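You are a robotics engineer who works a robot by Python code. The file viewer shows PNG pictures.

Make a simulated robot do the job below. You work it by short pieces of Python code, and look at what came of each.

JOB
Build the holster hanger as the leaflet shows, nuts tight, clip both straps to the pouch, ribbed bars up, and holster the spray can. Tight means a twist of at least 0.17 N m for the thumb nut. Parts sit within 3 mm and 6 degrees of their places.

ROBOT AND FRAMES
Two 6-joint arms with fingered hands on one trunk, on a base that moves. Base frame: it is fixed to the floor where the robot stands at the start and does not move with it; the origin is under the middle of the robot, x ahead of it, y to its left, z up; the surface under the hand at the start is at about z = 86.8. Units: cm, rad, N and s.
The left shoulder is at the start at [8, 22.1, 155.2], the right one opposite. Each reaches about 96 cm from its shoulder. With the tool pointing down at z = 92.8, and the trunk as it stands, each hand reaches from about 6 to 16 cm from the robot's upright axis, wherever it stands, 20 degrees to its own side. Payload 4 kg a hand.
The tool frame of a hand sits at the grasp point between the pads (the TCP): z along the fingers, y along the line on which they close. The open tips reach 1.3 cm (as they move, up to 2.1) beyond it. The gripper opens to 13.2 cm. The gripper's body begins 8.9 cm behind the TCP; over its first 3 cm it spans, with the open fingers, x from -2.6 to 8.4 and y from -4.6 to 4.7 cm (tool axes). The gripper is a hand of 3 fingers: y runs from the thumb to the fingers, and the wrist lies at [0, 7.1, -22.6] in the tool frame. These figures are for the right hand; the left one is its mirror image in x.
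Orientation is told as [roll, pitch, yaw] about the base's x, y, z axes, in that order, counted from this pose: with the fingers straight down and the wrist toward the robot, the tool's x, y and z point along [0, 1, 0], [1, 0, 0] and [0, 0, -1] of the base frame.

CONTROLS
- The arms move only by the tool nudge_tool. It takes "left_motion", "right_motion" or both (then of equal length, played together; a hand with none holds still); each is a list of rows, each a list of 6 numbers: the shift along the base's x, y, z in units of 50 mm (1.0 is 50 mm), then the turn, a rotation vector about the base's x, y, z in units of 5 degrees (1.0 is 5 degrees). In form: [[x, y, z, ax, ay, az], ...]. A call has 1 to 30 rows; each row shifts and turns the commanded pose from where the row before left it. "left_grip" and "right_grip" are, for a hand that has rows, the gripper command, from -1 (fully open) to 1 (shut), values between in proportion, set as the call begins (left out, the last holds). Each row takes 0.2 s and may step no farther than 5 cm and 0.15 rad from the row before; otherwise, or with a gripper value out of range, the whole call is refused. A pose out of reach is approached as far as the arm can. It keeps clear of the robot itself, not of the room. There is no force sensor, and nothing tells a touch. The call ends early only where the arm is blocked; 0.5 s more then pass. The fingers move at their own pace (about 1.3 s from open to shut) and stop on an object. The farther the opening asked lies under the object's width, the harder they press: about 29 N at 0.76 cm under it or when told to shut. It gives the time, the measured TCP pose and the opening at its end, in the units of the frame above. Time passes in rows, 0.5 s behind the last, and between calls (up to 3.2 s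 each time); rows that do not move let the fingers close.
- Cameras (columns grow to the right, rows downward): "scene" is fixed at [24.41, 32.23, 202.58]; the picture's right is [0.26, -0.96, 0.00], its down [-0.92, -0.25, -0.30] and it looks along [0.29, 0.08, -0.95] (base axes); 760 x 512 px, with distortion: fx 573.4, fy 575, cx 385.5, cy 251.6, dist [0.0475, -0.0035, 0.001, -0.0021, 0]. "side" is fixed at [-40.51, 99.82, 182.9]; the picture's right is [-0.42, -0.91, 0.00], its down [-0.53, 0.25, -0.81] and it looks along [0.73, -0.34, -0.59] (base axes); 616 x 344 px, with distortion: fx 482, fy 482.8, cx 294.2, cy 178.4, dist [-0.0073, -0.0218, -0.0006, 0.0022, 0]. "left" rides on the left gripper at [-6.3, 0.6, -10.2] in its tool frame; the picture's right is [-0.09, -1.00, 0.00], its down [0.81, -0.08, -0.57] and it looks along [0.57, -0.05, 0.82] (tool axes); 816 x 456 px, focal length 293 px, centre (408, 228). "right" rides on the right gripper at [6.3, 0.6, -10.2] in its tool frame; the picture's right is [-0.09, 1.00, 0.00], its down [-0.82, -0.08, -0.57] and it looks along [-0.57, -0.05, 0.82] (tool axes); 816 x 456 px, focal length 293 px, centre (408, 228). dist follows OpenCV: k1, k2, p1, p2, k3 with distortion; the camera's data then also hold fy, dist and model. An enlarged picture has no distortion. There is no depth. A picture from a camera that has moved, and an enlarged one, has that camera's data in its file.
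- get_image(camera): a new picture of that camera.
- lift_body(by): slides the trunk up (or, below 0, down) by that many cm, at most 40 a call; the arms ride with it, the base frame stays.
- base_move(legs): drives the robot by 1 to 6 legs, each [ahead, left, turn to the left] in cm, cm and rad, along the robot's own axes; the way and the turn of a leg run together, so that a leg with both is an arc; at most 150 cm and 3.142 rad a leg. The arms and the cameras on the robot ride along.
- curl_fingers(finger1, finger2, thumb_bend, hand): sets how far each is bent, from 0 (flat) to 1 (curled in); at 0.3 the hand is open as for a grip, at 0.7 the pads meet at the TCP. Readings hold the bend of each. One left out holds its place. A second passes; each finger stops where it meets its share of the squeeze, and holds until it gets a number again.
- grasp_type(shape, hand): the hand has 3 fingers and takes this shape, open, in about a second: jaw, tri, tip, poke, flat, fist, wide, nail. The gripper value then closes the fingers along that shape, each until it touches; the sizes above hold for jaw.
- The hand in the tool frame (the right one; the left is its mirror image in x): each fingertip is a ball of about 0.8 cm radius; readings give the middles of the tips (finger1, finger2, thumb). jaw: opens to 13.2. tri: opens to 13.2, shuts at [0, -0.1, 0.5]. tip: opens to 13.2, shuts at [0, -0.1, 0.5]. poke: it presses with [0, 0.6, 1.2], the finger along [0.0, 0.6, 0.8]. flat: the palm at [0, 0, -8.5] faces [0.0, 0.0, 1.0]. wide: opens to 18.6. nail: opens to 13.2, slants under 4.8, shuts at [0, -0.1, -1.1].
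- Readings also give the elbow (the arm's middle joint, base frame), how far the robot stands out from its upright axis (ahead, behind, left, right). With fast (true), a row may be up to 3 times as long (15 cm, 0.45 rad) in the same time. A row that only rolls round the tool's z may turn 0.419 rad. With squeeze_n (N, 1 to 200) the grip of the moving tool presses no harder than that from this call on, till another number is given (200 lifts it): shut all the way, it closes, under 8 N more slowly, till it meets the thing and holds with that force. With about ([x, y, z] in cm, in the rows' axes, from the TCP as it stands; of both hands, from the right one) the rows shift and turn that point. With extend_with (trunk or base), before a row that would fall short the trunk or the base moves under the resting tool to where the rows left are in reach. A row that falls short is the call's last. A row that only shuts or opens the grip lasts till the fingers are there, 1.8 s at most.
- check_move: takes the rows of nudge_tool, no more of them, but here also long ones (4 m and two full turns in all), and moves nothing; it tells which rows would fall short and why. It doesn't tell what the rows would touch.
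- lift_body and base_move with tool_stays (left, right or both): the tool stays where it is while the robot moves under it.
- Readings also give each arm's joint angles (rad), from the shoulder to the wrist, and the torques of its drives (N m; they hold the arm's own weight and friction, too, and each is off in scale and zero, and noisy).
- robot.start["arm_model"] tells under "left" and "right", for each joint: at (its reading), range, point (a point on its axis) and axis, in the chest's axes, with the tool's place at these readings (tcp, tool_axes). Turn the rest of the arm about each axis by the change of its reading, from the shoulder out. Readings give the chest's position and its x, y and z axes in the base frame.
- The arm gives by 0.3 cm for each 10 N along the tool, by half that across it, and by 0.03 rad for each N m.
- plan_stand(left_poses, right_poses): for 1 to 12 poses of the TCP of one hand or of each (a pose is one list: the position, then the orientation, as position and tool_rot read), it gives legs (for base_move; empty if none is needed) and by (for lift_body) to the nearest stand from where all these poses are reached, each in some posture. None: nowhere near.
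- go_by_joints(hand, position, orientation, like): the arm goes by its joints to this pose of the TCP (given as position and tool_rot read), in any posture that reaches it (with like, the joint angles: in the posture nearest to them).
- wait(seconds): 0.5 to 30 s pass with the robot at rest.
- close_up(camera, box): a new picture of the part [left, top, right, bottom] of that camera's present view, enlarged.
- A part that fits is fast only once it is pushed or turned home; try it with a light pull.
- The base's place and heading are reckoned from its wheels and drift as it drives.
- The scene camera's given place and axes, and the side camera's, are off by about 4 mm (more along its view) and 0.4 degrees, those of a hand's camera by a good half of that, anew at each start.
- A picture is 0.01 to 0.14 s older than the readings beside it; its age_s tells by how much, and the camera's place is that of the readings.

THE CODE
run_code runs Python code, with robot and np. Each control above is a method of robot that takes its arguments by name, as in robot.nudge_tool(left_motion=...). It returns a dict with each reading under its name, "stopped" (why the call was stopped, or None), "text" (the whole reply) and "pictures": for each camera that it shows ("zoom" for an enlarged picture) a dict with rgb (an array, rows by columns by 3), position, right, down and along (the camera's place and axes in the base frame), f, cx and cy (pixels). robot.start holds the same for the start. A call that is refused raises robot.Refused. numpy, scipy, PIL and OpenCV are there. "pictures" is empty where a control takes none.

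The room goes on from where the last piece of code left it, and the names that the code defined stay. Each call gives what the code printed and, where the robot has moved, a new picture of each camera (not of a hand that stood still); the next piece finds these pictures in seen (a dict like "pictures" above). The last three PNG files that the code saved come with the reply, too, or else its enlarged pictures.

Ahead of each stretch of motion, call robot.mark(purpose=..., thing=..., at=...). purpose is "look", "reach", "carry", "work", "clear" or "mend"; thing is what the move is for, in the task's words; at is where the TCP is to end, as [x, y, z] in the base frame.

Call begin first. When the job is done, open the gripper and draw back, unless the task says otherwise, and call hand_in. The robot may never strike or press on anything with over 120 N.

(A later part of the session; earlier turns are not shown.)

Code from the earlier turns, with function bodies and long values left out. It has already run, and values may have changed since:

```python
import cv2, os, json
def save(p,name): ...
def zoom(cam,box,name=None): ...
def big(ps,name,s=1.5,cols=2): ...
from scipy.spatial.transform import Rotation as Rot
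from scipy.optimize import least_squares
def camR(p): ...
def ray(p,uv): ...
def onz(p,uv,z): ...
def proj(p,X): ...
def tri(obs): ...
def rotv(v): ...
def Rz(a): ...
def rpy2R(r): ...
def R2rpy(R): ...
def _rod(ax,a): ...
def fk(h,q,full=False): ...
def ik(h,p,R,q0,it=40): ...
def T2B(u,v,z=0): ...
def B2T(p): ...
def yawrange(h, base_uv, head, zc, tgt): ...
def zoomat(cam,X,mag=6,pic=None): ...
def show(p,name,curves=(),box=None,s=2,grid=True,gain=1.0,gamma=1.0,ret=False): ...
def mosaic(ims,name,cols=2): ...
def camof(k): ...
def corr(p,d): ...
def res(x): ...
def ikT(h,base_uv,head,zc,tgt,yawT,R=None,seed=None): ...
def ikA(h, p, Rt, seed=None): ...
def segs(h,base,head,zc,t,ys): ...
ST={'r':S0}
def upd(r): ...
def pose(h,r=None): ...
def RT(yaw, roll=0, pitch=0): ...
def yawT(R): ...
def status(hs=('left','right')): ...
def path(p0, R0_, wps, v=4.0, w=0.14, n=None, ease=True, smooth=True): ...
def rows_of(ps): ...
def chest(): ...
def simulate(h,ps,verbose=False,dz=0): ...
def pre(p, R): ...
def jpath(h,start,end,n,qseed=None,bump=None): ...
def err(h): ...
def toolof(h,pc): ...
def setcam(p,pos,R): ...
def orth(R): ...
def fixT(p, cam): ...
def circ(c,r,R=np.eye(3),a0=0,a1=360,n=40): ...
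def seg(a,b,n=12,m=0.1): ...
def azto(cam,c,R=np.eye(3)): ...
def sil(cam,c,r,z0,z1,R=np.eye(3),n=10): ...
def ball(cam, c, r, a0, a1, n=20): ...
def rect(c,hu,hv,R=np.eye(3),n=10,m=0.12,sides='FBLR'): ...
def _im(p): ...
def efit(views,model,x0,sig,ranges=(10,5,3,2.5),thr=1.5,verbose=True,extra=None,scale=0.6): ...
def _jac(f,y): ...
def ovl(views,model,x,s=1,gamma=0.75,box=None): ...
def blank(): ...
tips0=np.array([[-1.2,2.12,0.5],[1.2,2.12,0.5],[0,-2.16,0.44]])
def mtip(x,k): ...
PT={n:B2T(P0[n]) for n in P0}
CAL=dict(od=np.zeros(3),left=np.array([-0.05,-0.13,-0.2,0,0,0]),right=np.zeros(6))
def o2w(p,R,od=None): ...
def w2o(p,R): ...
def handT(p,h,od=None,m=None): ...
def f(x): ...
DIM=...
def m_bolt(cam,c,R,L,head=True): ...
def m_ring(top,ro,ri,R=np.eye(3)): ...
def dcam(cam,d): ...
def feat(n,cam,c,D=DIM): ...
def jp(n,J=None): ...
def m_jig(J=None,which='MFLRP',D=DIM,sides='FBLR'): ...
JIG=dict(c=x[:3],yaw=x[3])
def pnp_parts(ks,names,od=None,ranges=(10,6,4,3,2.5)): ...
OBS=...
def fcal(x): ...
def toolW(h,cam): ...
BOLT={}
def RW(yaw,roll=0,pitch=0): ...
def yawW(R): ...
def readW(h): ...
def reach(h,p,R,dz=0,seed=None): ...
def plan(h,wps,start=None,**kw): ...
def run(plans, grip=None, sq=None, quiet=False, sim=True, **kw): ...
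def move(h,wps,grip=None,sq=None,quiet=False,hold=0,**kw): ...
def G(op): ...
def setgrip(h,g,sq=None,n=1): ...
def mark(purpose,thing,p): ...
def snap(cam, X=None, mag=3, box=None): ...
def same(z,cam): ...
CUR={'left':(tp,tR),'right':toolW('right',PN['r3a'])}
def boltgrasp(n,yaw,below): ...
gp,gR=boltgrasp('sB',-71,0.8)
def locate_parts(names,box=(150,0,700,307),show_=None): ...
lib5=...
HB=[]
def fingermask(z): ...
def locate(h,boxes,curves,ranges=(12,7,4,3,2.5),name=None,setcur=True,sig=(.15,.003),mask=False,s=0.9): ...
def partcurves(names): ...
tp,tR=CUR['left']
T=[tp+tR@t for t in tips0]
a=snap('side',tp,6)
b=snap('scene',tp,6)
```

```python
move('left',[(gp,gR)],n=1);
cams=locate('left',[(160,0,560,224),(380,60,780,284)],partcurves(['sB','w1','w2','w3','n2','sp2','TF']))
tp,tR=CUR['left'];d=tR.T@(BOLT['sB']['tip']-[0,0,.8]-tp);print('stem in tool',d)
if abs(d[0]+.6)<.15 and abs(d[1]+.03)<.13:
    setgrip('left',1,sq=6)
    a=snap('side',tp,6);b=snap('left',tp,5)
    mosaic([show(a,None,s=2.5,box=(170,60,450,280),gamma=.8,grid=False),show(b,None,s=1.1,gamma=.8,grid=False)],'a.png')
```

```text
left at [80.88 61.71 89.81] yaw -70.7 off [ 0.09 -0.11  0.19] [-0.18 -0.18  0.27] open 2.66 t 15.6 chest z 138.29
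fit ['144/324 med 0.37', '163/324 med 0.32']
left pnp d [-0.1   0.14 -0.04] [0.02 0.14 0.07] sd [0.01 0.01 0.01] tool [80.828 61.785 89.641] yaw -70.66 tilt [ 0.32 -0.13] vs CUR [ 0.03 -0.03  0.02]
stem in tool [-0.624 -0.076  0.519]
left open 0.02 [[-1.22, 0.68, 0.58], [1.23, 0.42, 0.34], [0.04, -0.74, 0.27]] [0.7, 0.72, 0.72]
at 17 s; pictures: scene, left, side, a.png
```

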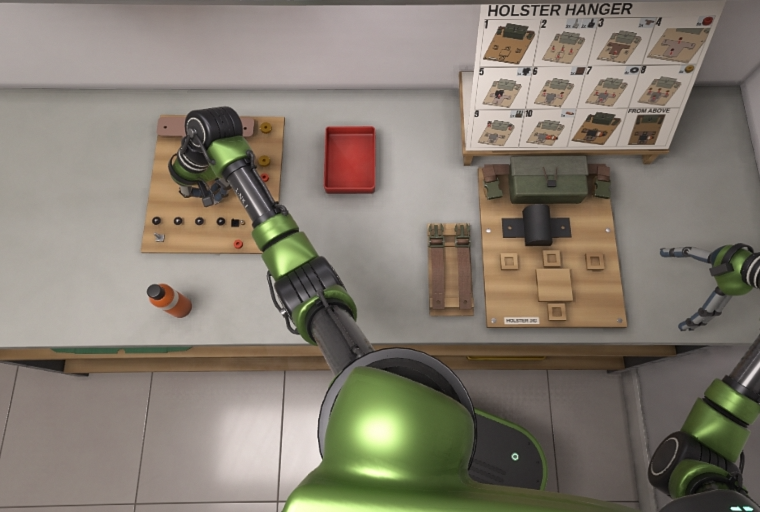

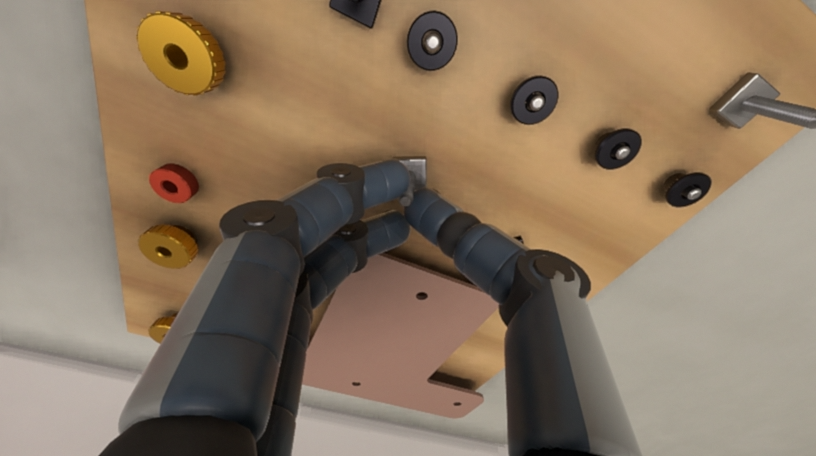

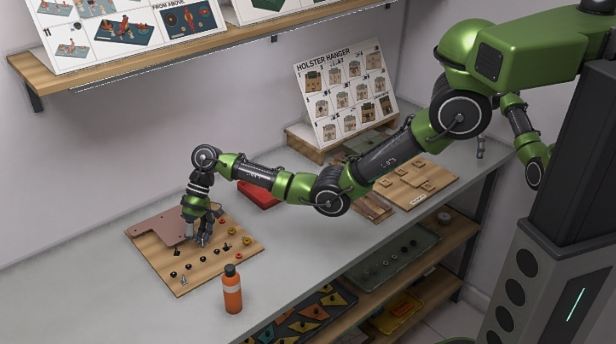

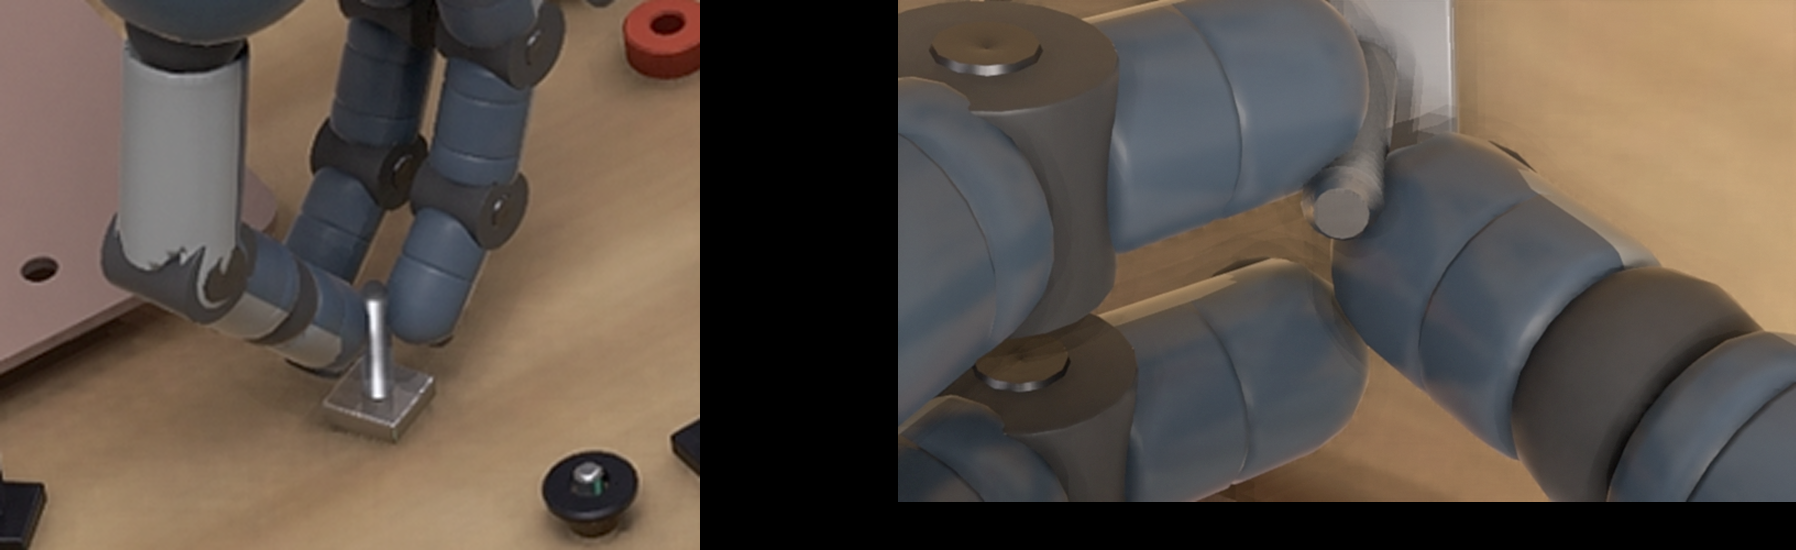

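```python
tp,tR=CUR['left']
a=snap('side',tp,6);b=snap('left',tp+tR@[-.6,0,1.5],4.5);c=snap('scene',tp,6)
mosaic([show(a,None,s=2.5,box=(170,60,450,280),gamma=.8,grid=False),show(b,None,s=1.1,gamma=.8,grid=False),show(c,None,s=2.5,box=(230,140,530,360),gamma=.8,grid=False)],'a.png')
```

```text
at 17 s; pictures: a.png
```

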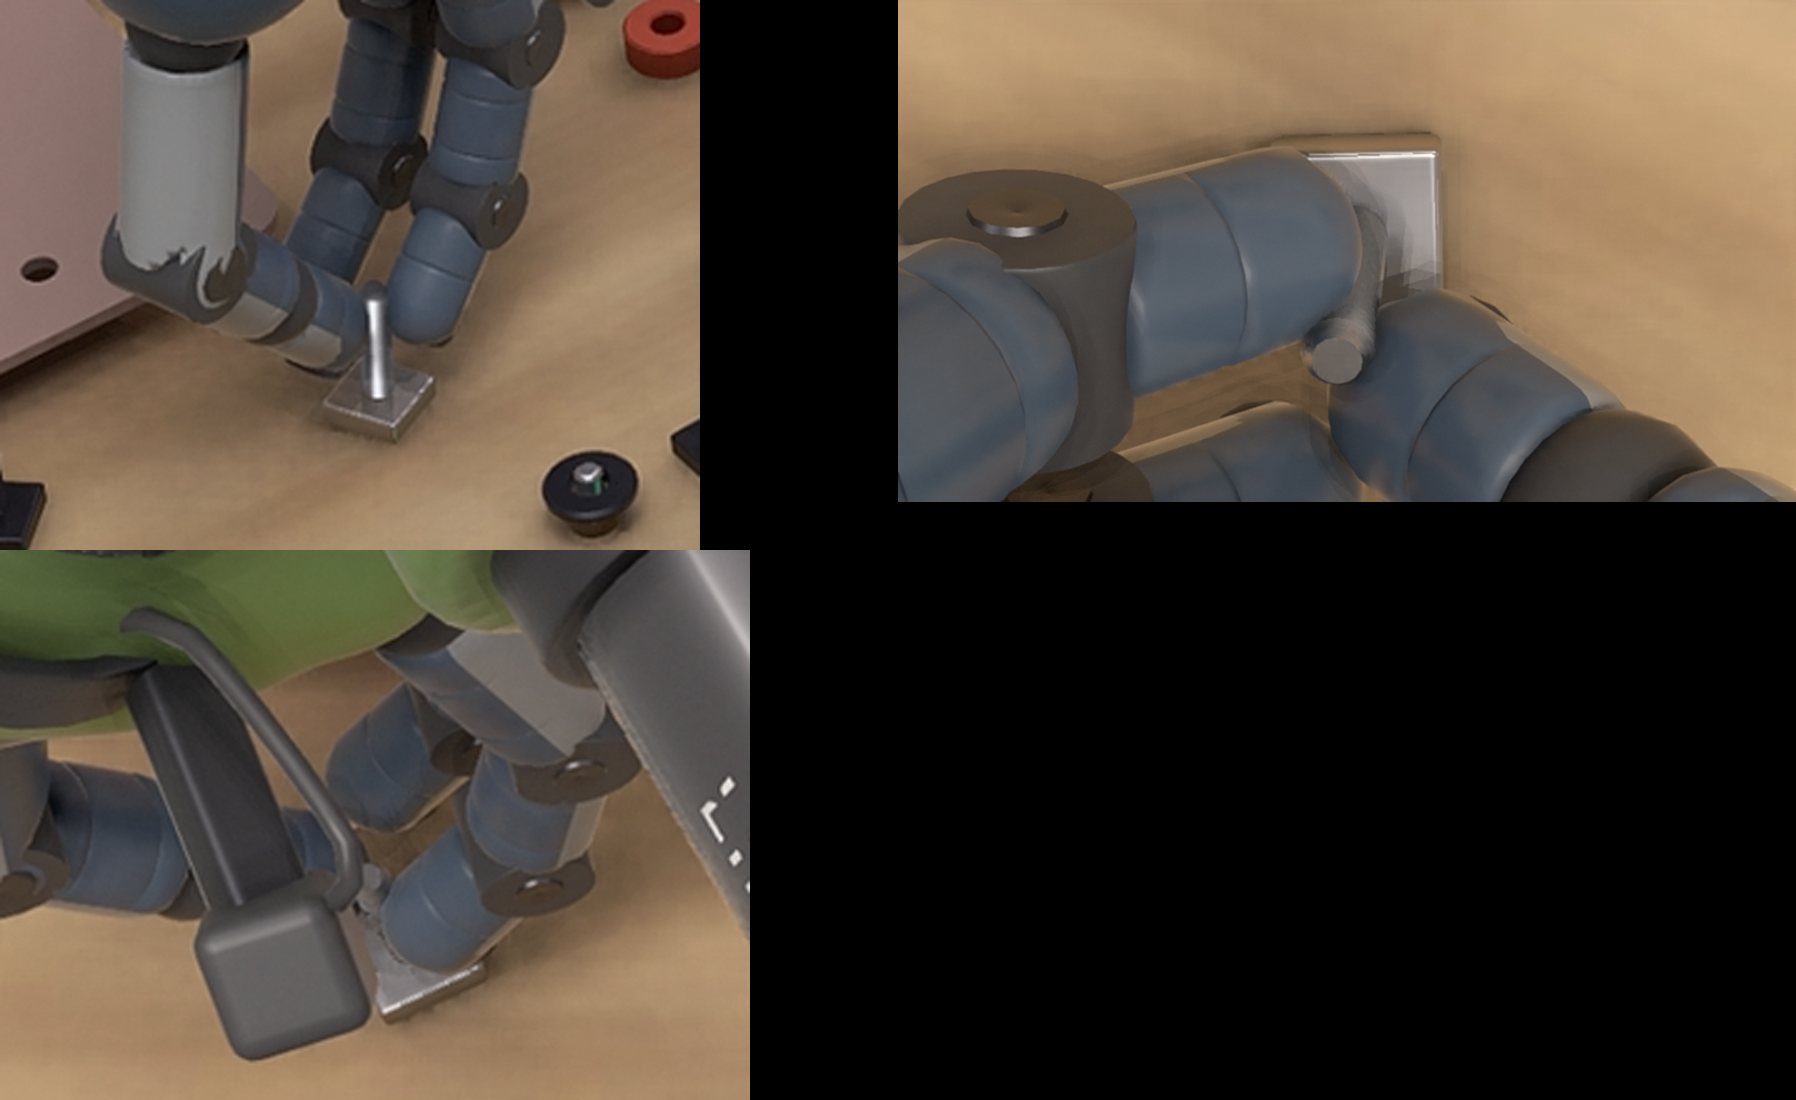

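```python
mark('carry','silver bolt',jp('M')+[0,0,2.4])
tp,tR=CUR['left']
r=move('left',[(tp+[0,0,3],tR)],n=4,hold=1);print(r['left_fingertips'],r['left_bend'])
tp,tR=CUR['left']
a=snap('side',tp,6);b=snap('left',tp+tR@[-.6,0,1.5],4.5);c=snap('scene',tp,6);d=snap('right',tp,6)
mosaic([show(a,None,s=2.5,box=(170,60,450,280),gamma=.8,grid=False),show(b,None,s=1.1,gamma=.8,grid=False),show(c,None,s=2.5,box=(230,140,530,360),gamma=.8,grid=False),show(d,None,s=3,box=(300,130,520,310),grid=False)],'a.png')
```

```text
left at [80.86 61.8  92.92] yaw -70.7 off [0.04 0.01 0.28] [-0.05  0.14 -0.07] open 0.02 t 18.3 chest z 138.29
[[-1.22, 0.68, 0.58], [1.29, 0.29, 0.41], [0.04, -0.74, 0.27]] [0.7, 0.72, 0.72]
at 18 s; pictures: scene, left, side, a.png
```

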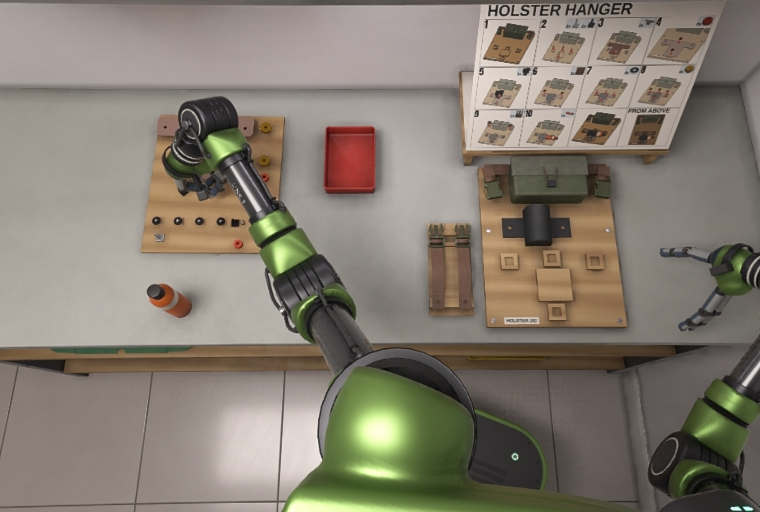

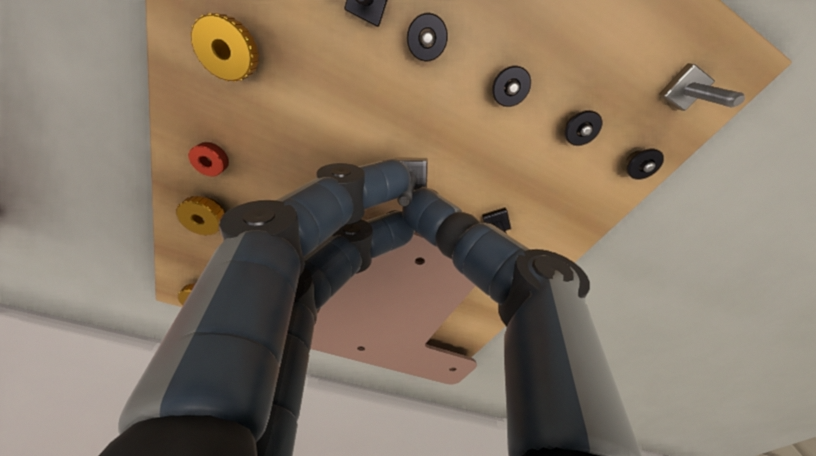

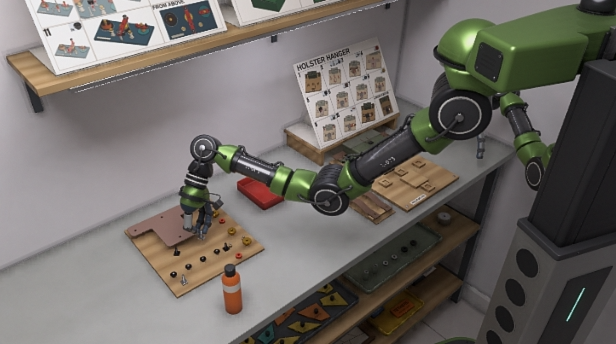

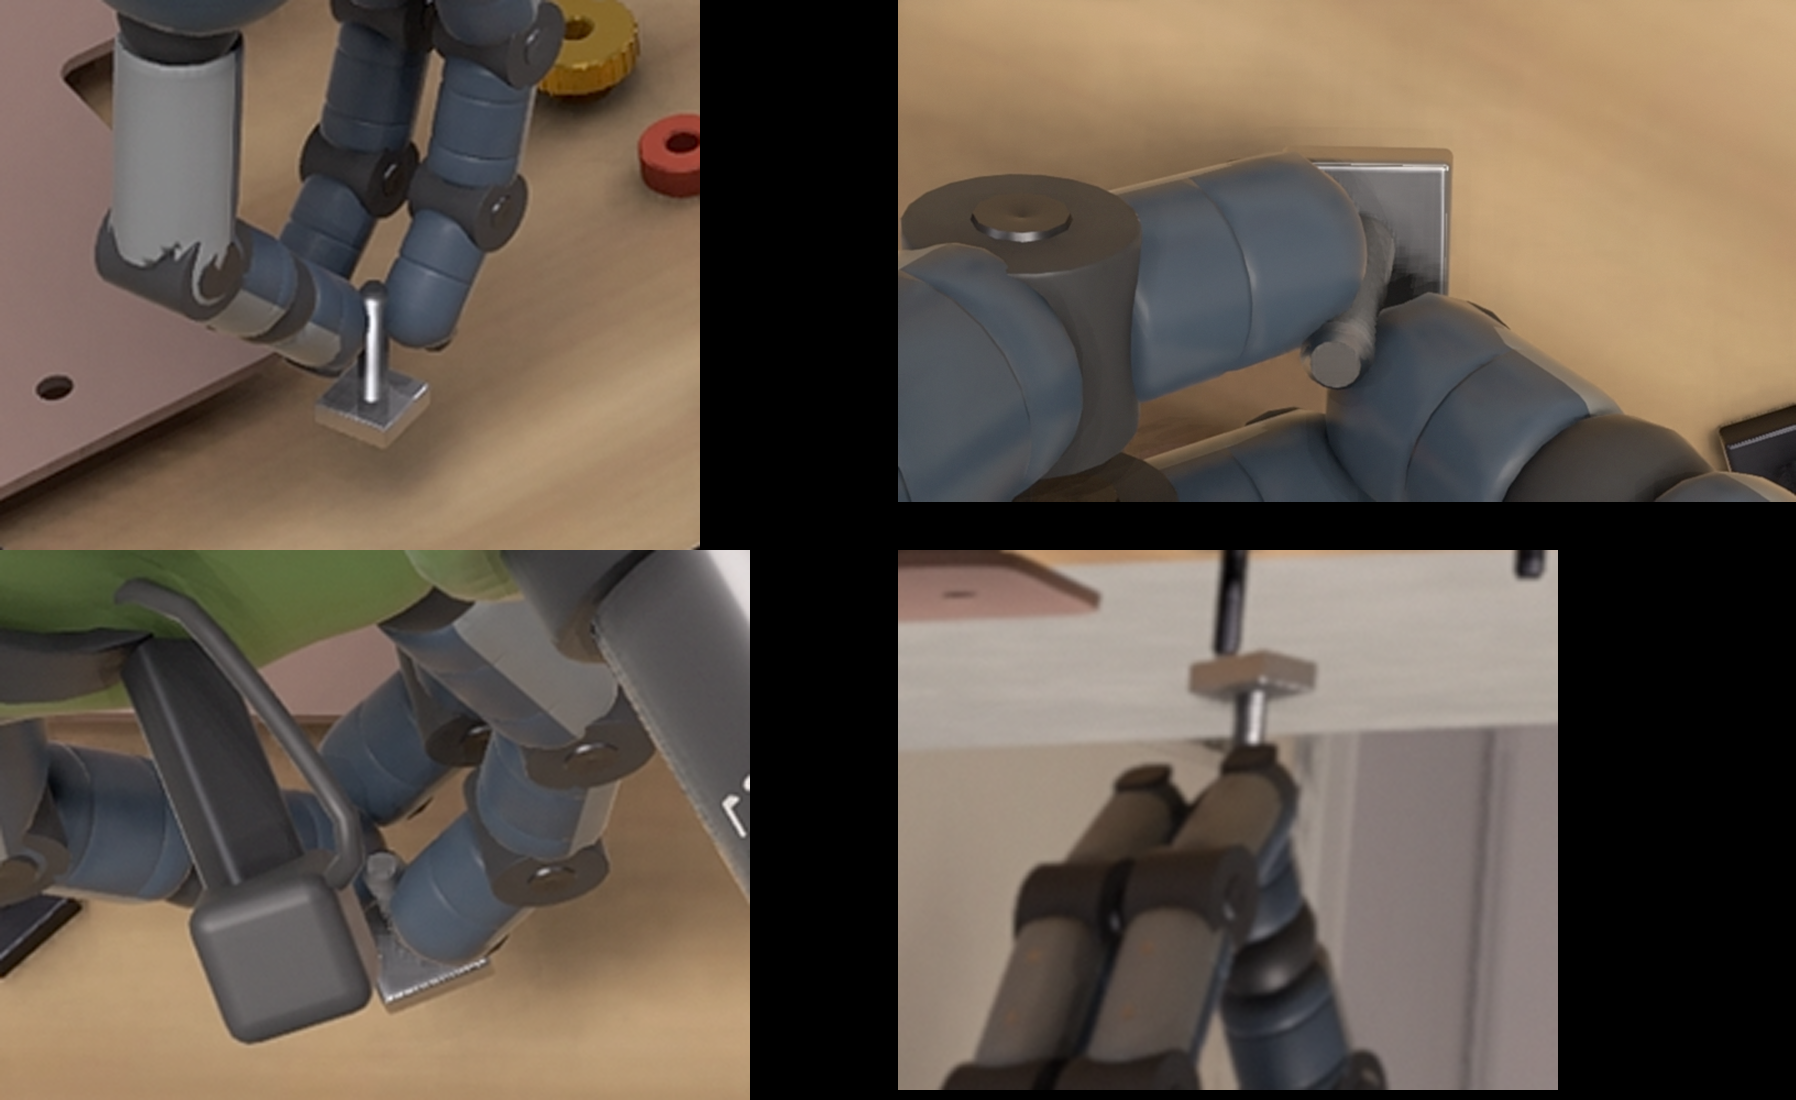

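```python
cams=locate('left',[(160,0,560,224),(380,60,780,284)],partcurves(['sA','w1','w2','w3','w4','n2','sp2','TF']))
tp,tR=CUR['left'];b=same(b,cams[0])
def boltmodel(cam,tip,R,L,sides='FBLR',stem=True,lower=False):
    c=tip-R@[0,0,L];cs=[circ(tip,DIM['tr'],R,n=24)]
    if stem: cs+=sil(cam,c,DIM['sr'],0.8,L-.15,R,n=14)
    if not lower: return cs+rect(c+R@[0,0,DIM['hh']],DIM['hw'],DIM['hw'],R,n=10,sides=sides)
    d=R.T@(cam['position']-c);fr=('B' if d[0]>0 else 'F')+('L' if d[1]>0 else 'R')
    cs+=rect(c+R@[0,0,DIM['hh']],DIM['hw'],DIM['hw'],R,n=10,sides=sides)+rect(c+R@[0,0,.02],.8,.8,R,n=10,sides=fr)
    return cs
# rough start from clicked points
def disp(cam,xy,s,off=(0,0)): return (np.array(xy)+.5)/s+off
tipX,e=tri([(a,disp(a,(374,288),2.5,(170,60))),(b,disp(b,(1334-898,364),1.1)),(c,disp(c,(381,864-550),2.5,(230,140)))]);print(tipX,e)
hd,e=tri([(a,disp(a,(372,398),2.5,(170,60))),(b,disp(b,(1368-898,240),1.1))]);print(hd,e,np.linalg.norm(tipX-hd))
ax=(tipX-hd)/np.linalg.norm(tipX-hd);Rb0=rotv(np.cross([0,0,1],ax))@Rz(np.radians(22))
vv=[a,b,c]
def m(x,k): return vv[k],boltmodel(vv[k],x[:3],rotv(x[3:])@Rb0,3.2,lower=k==0)
b['mask']=fingermask(b)
x,s=efit(vv,m,np.r_[tipX,0,0,0],[.1]*3+[.05,.05,.1],ranges=(8,5,3,2.5));Rb=rotv(x[3:])@Rb0
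print(x,s,'axis',Rb[:,2],'yaw',np.degrees(np.arctan2(Rb[1,0],Rb[0,0])))
HELD=(tR.T@(x[:3]-tp),tR.T@Rb);print(HELD)
mosaic(ovl(vv,m,x,s=3,box='auto'),'a.png',3)
```

```text
fit ['163/364 med 0.27', '192/364 med 0.28']
left pnp d [-0.02  0.11 -0.11] [0.06 0.01 0.06] sd [0.01 0.01 0.  ] tool [80.81  61.825 92.677] yaw -70.66 tilt [ 0.45 -0.05] vs CUR [-0.02  0.04  0.04]
[80.235 61.556 92.915] [0.046, 0.025, 0.026]
[80.302 61.875 90.254] [0.021, 0.021] 2.6811117519112244
fit ['72/112 med 0.71', '48/92 med 0.26', '61/92 med 0.50']
[80.171 61.525 93.083  0.003 -0.033  0.054] [0.005 0.003 0.008 0.001 0.001 0.004] axis [-0.051 -0.124  0.991] yaw 24.95680516593279
(array([-0.7  ,  0.072, -0.411]), array([[ 0.991, -0.106, -0.082],
       [-0.097, -0.99 ,  0.104],
       [-0.092, -0.095, -0.991]]))
at 18 s; pictures: a.png
```

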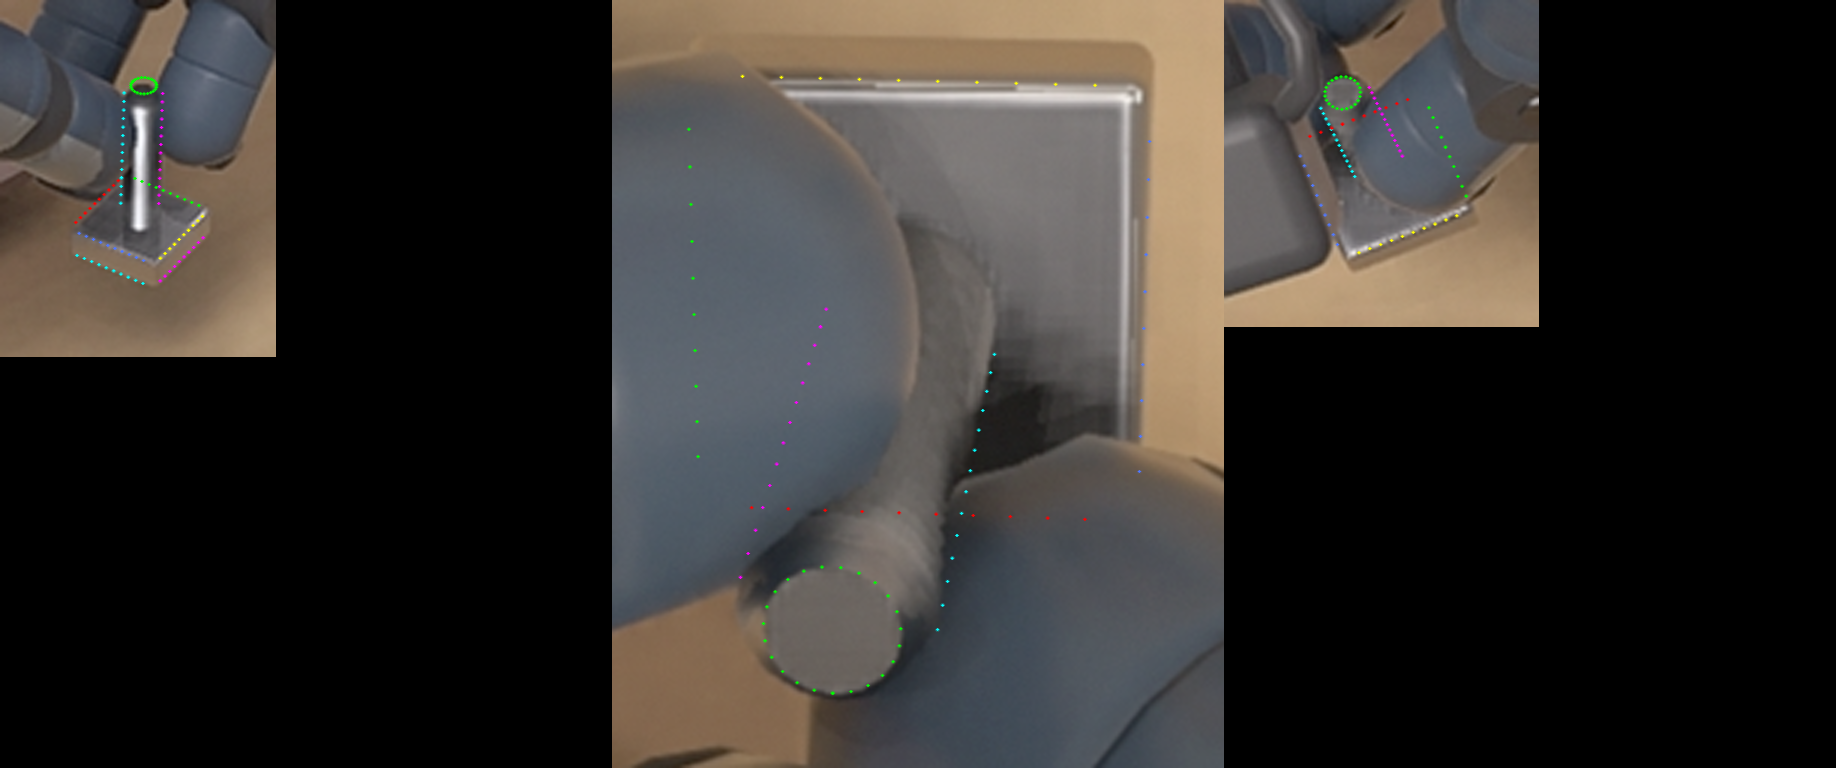

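```python
def tool_for(held,X,Robj):
    R=Robj@held[1].T;return np.array(X)-R@held[0],R
def bolt_target(pk,L,k90,dz): return tool_for(HELD,jp(pk)+[0,0,L+dz],Rz(JIG['yaw']+np.radians(90*k90)))
hp,hR=bolt_target('F',3.2,-1,0.8);print(hp,yawW(hR),reach('left',hp,hR))
mark('carry','silver bolt',hp-[0,0,1.3])
move('left',[((77,54,96.5),RW(-88)),((68,24,97),RW(-135)),(hp+[1.5,4,4.5],Rz(.1)@hR),(hp+[0,0,2],hR),(hp,hR)],v=4,hold=1);
```

```text
[55.409 -9.801 91.739] 174.49584695554557 mg 0.25 elbq 1.96 q6 -1.75 q7 -2.37
left at [55.58 -9.76 91.87] yaw 174.3 off [0.17 0.04 0.13] [-0.08 -0.38 -0.22] open 0.02 t 23.8 chest z 138.39
at 24 s; pictures: scene, left, side
```

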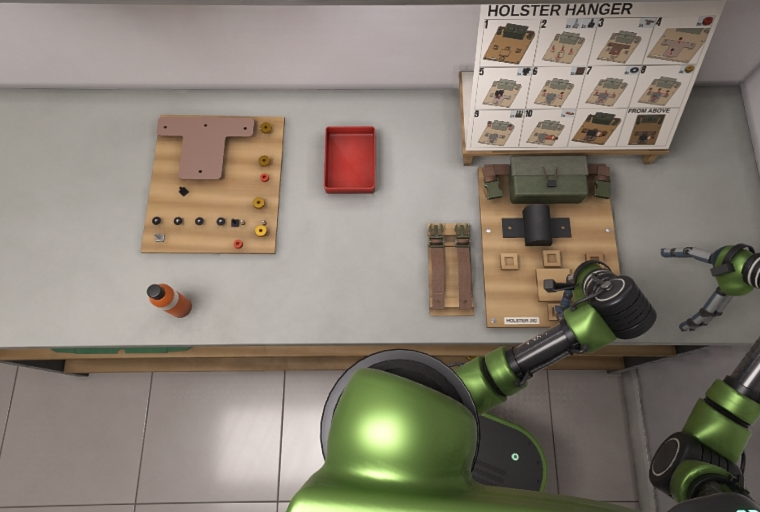

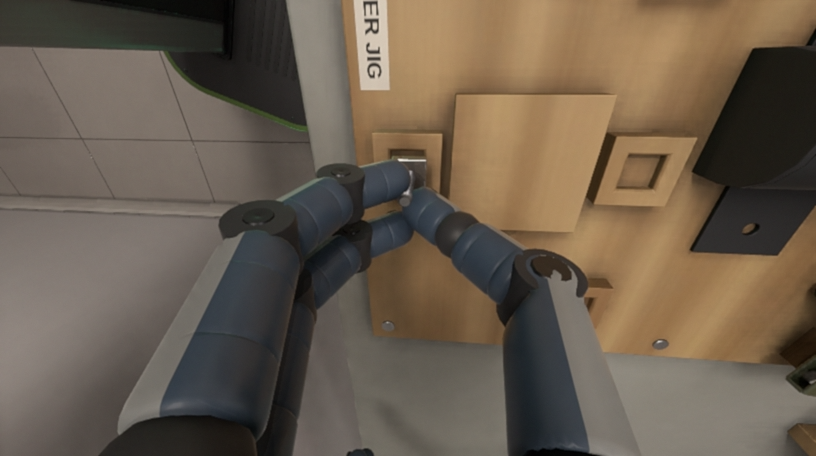

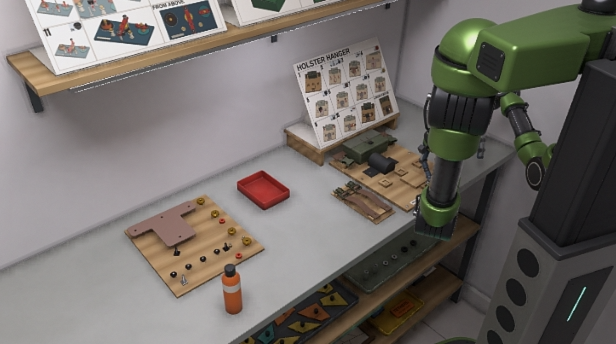

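```python
def jigcurves(which='MFLRP'): return lambda cam:m_jig(which=which)
def look_bolt(L,pk,lboxes,lwhich='MFP',rwhich='MFRP',rbox=(270,215,490,338)):
    global HELD
    cl=locate('left',lboxes,jigcurves(lwhich),mask=True)[0]
    cr=locate('right',[rbox],jigcurves(rwhich),ranges=(5,3,2.5,2))[0]
    tp,tR=CUR['left'];tip=tp+tR@HELD[0];Rb0=tR@HELD[1]
    b=same(snap('left',tp+tR@[-.6,0,1.5],4.5),cl);b['mask']=fingermask(b);d=same(snap('right',tip-[0,0,L-1],6),cr)
    vv=[b,d]
    def m(x,k): return vv[k],boltmodel(vv[k],x[:3],rotv(x[3:])@Rb0,L,lower=k==1)
    x,s=efit(vv,m,np.r_[tip,0,0,0],[.06]*3+[.03,.03,.05],ranges=(7,5,3,2.5));Rb=rotv(x[3:])@Rb0
    bot=x[:3]-Rb@[0,0,L];print('shift in hand',x[:3]-tip,np.degrees(x[3:]),'\nbottom - pocket',bot-jp(pk),'axis',Rb[:,2],'yaw',(np.degrees(np.arctan2(Rb[1,0],Rb[0,0])-JIG['yaw'])+45)%90-45)
    HELD=(tR.T@(x[:3]-tp),tR.T@Rb)
    mosaic(ovl(vv,m,x,s=1.0,gamma=.8),'a.png');return bot,Rb
bot,Rb=look_bolt(3.2,'F',[(340,70,720,282)])
```

```text
fit ['120/144 med 0.11']
left pnp d [ 0.06  0.08 -0.2 ] [-0.07  0.08  0.13] sd [0.02 0.02 0.01] tool [55.676 -9.785 91.819] yaw 174.31 tilt [-5.13  4.99] vs CUR [ 0.09 -0.02 -0.05]
fit ['169/184 med 0.21']
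right pnp d [-0.03 -0.05 -0.  ] [-0.01 -0.1  -0.01] sd [0.02 0.02 0.02] tool [ 59.19  -31.819  92.024] yaw -172.25 tilt [-3.35 23.84] vs CUR [-0.05 -0.11 -0.1 ]
fit ['37/92 med 0.37', '59/112 med 0.72']
shift in hand [ 0.024 -0.023  0.01 ] [ 0.405  1.928 -0.316] 
bottom - pocket [0.198 0.002 0.888] axis [ 0.029 -0.002  1.   ] yaw -0.4673529186601826
at 24 s; pictures: a.png
```

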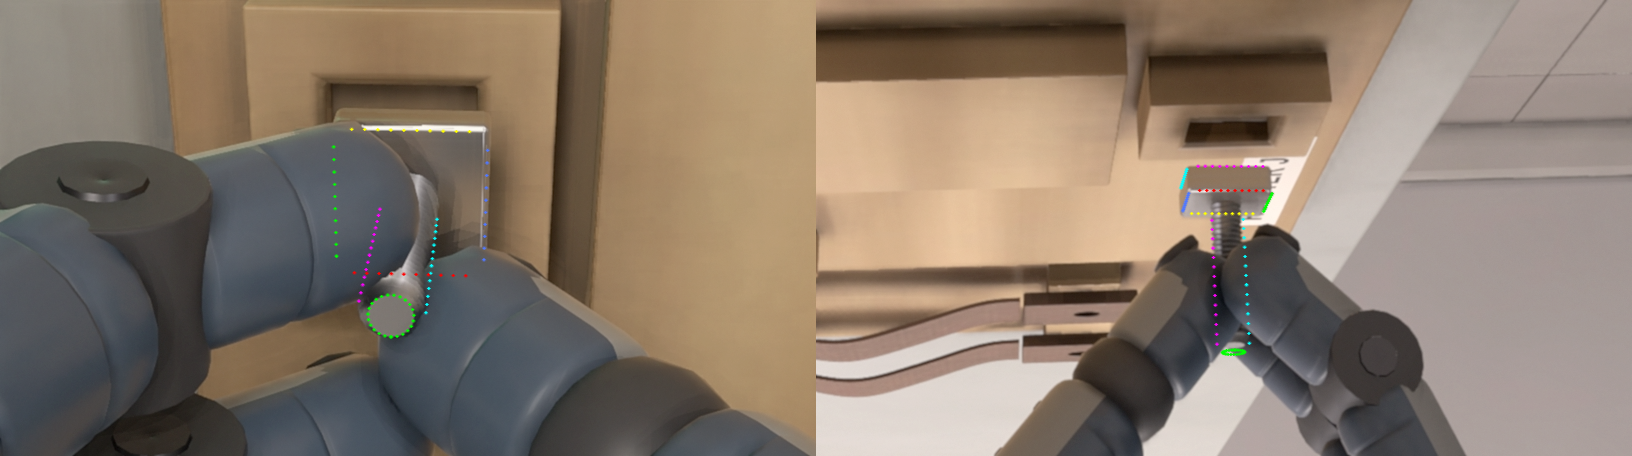

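```python
tp,tR=CUR['left']
move('left',[(tp+[-0.2,0,-0.7],tR)],n=2);
bot,Rb=look_bolt(3.12,'F',[(340,70,720,282)])
```

```text
left at [55.31 -9.62 91.14] yaw 174.2 off [-0.16  0.17  0.02] [ 0.34 -0.1  -0.19] open 0.02 t 24.6 chest z 138.39
fit ['122/144 med 0.13']
left pnp d [-0.01  0.06 -0.05] [-0.1   0.03  0.07] sd [0.02 0.02 0.01] tool [55.316 -9.797 91.101] yaw 174.30 tilt [-5.12  5.04] vs CUR [-0.16 -0.01 -0.02]
fit ['171/184 med 0.23']
right pnp d [-0.02 -0.06  0.01] [-0.02 -0.08 -0.01] sd [0.02 0.02 0.02] tool [ 59.182 -31.834  92.043] yaw -172.25 tilt [-3.36 23.81] vs CUR [-0.01 -0.01  0.02]
fit ['40/92 med 0.19', '69/112 med 0.69']
shift in hand [-0.006 -0.018 -0.037] [ 0.793 -0.793  0.258] 
bottom - pocket [-0.122  0.016  0.214] axis [ 0.015 -0.016  1.   ] yaw -0.22322671929327953
at 25 s; pictures: scene, left, side, a.png
```

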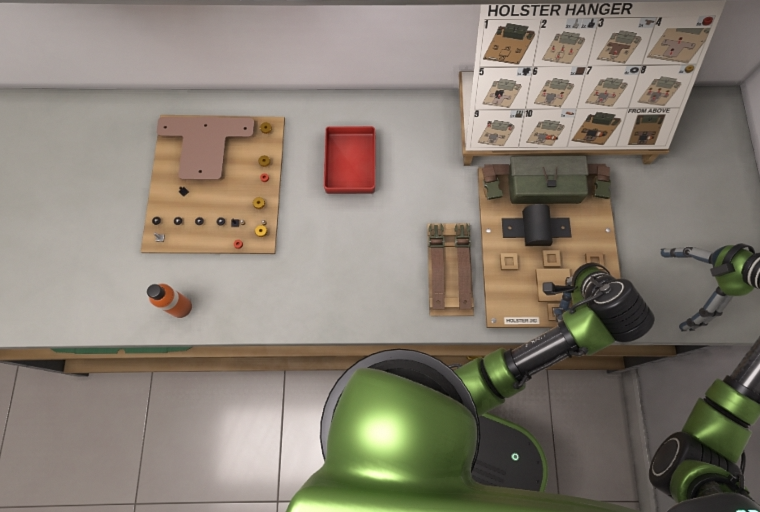

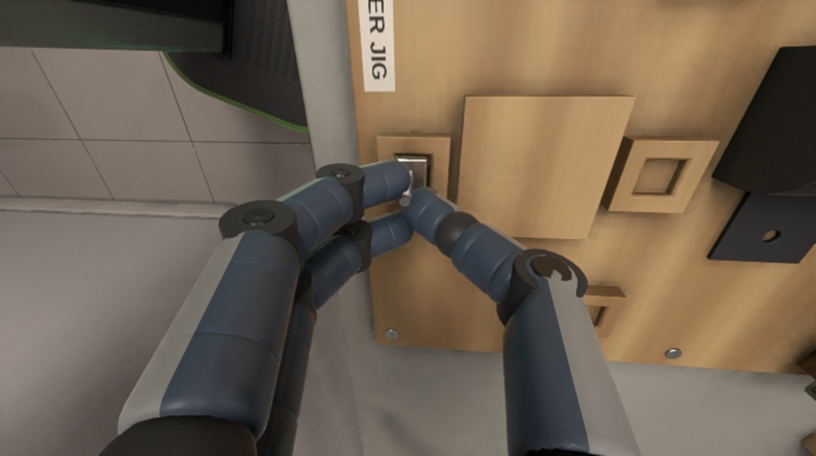

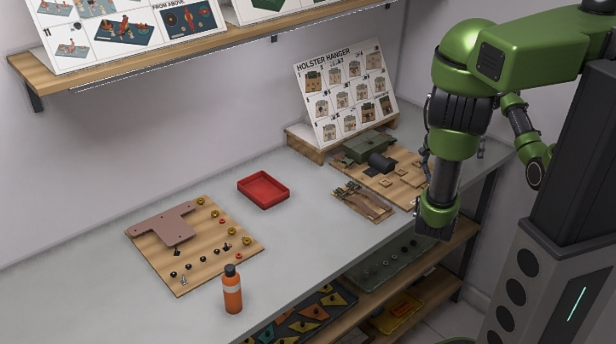

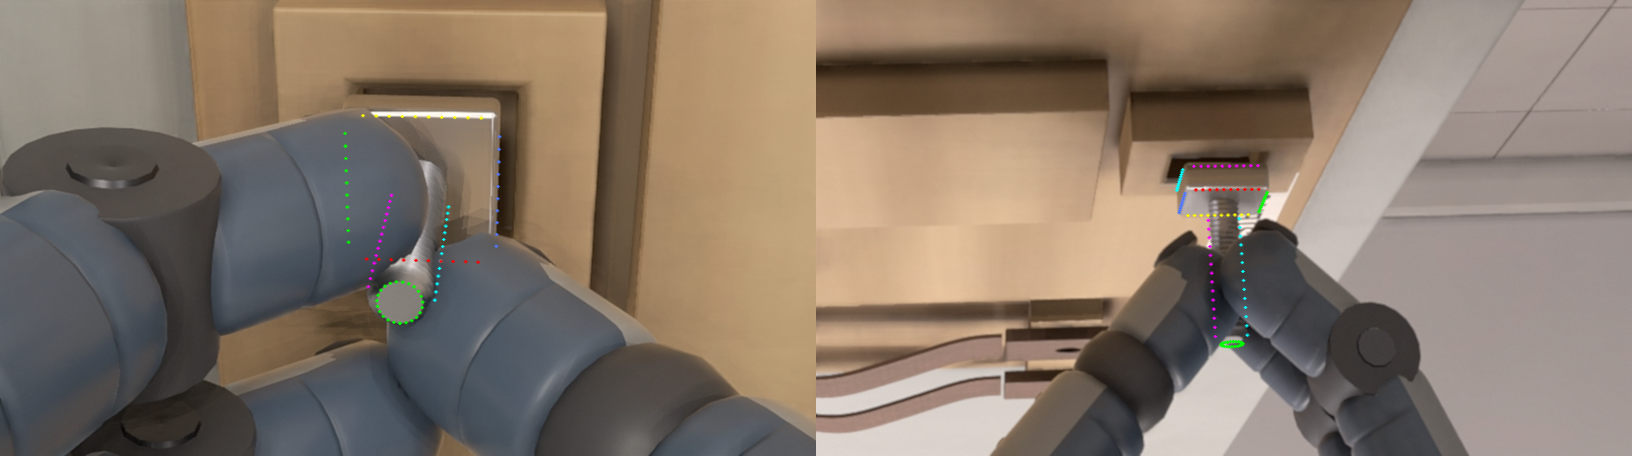

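```python
tp,tR=CUR['left']
move('left',[(tp+[0.13,-0.01,-0.15],tR),(tp+[0.13,-0.01,-0.65],tR)],n=3,hold=1);
bot,Rb=look_bolt(3.12,'F',[(340,70,720,282)])
```

```text
left at [55.5  -9.73 90.57] yaw 174.3 off [0.05 0.08 0.12] [ 0.29 -0.1  -0.05] open 0.02 t 25.7 chest z 138.39
fit ['116/144 med 0.14']
left pnp d [ 0.01  0.07 -0.13] [-0.11  0.05  0.13] sd [0.01 0.02 0.01] tool [55.507 -9.854 90.472] yaw 174.33 tilt [-5.16  5.08] vs CUR [ 0.06 -0.05  0.02]
fit ['171/184 med 0.23']
right pnp d [-0.03 -0.06 -0.  ] [-0.02 -0.1  -0.01] sd [0.02 0.02 0.02] tool [ 59.179 -31.821  92.035] yaw -172.25 tilt [-3.35 23.82] vs CUR [-0.    0.01 -0.01]
fit ['39/92 med 0.30', '69/112 med 0.70']
shift in hand [-0.027 -0.018 -0.039] [0.767 0.036 0.565] 
bottom - pocket [ 0.038 -0.016 -0.453] axis [ 0.016 -0.03   0.999] yaw 0.3642601787688875
at 26 s; pictures: scene, left, side, a.png
```

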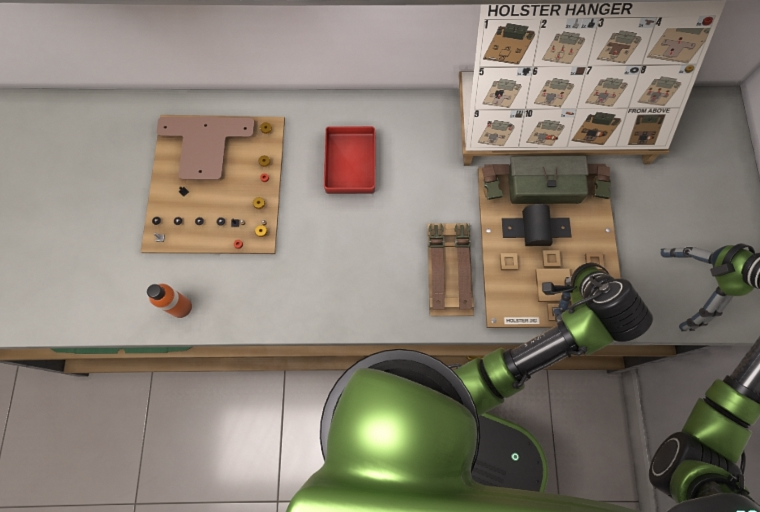

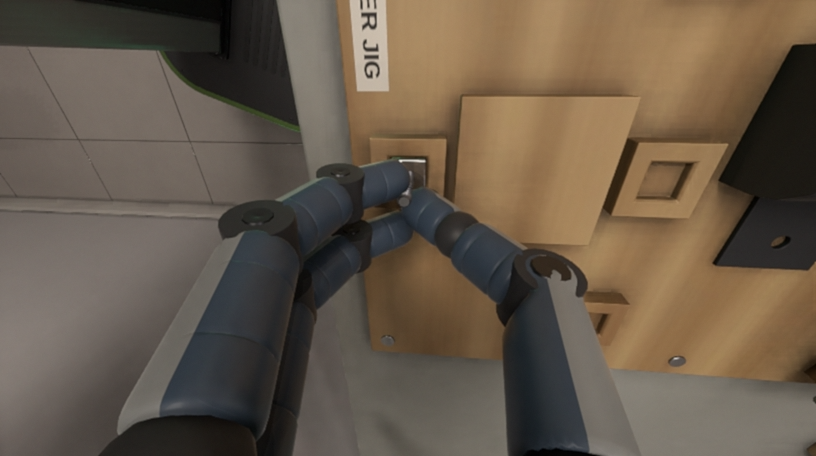

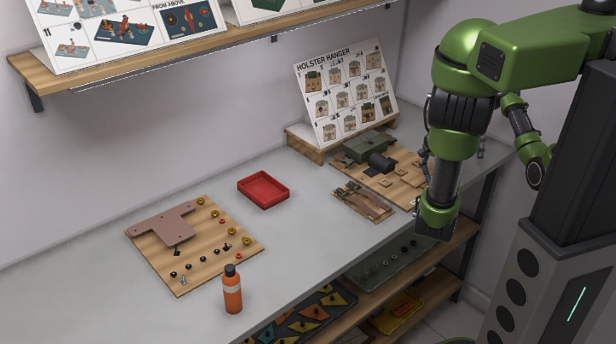

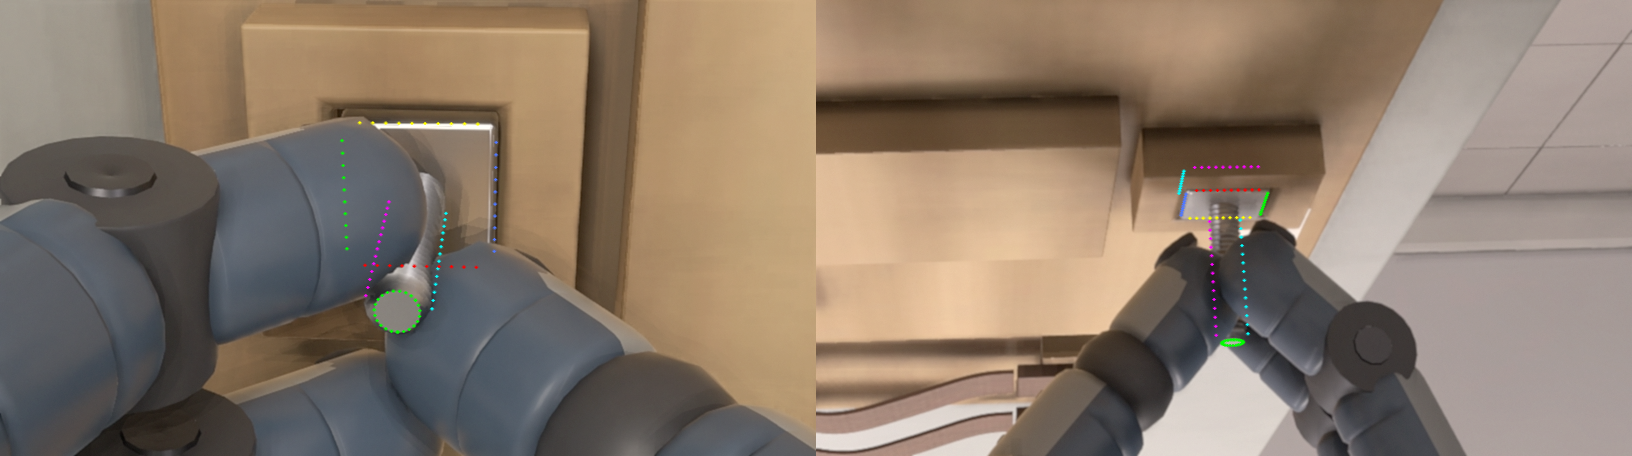

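```python
def recal(use=None):
    ob=[(h,p,c) for h,p,c,e,g in OBS if e==1]+[(h,p,c) for h,p,c,_ in HB if h=='left']+[(h,p,c) for h,p,c,_ in HB if h=='right'][-1:]
    def f(x):
        r=[]
        for h,p,c in ob:
            cam=handT(p,h,x[0:3],x[3:9] if h=='left' else CAL['right'])
            r+=list((c['position']-cam['position']-[0,0,x[9] if h=='left' else 0])/0.08)+list(Rot.from_matrix(camR(c)@camR(cam).T).as_rotvec()/0.002)
        r+=list((x[3:6]-[0.05,-0.18,-0.09])/0.08)+list(x[6:9]/0.003)+[x[9]/.1]
        return np.array(r)
    so=least_squares(f,np.r_[CAL['od'],CAL['left'],0]);x=so.x;print('od',x[:3],'L',x[3:6],np.degrees(x[6:9]),'dz',x[9],'rms',so.fun.std());return x
recal()
tp,tR=CUR['left']
mark('clear','silver bolt',tp+[0,0,4])
setgrip('left',G(2.2))
gp,gR=boltgrasp('sA',-114,0.8)
mark('reach','silver bolt',gp)
move('left',[(tp+[0,0,4.5],tR),((66,20,98),RW(-150)),((73,56,97),RW(-115)),(gp+[0,-1,5],gR),(gp+[0,0,2.2],gR)],hold=3);
cams=locate('left',[(160,20,560,244)],partcurves(['sA','w1','w2','w3','w4']),name='a.png',mask=True);print(gp)
```

```text
od [ 0.031  0.182 -0.007] L [ 0.036 -0.238 -0.036] [-0.164 -0.044 -0.092] dz -0.06078937643870758 rms 0.6250365833787837
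left open 2.15 [[-1.22, 1.89, 0.5], [1.2, 1.77, 0.46], [0.0, -1.95, 0.34]] [0.64, 0.64, 0.63]
left at [72.26 72.56 91.69] yaw -113.9 off [ 0.04  0.03 -0.12] [0.19 0.42 0.07] open 2.23 t 33.3 chest z 138.33
fit ['90/232 med 0.30']
left pnp d [-0.2   0.21  0.07] [0.04 0.02 0.06] sd [0.02 0.02 0.03] tool [72.164 72.518 91.827] yaw -113.94 tilt [-0.32  0.09] vs CUR [-0.09 -0.05  0.14]
[72.216 72.536 89.612]
at 33 s; pictures: scene, left, side, a.png
```

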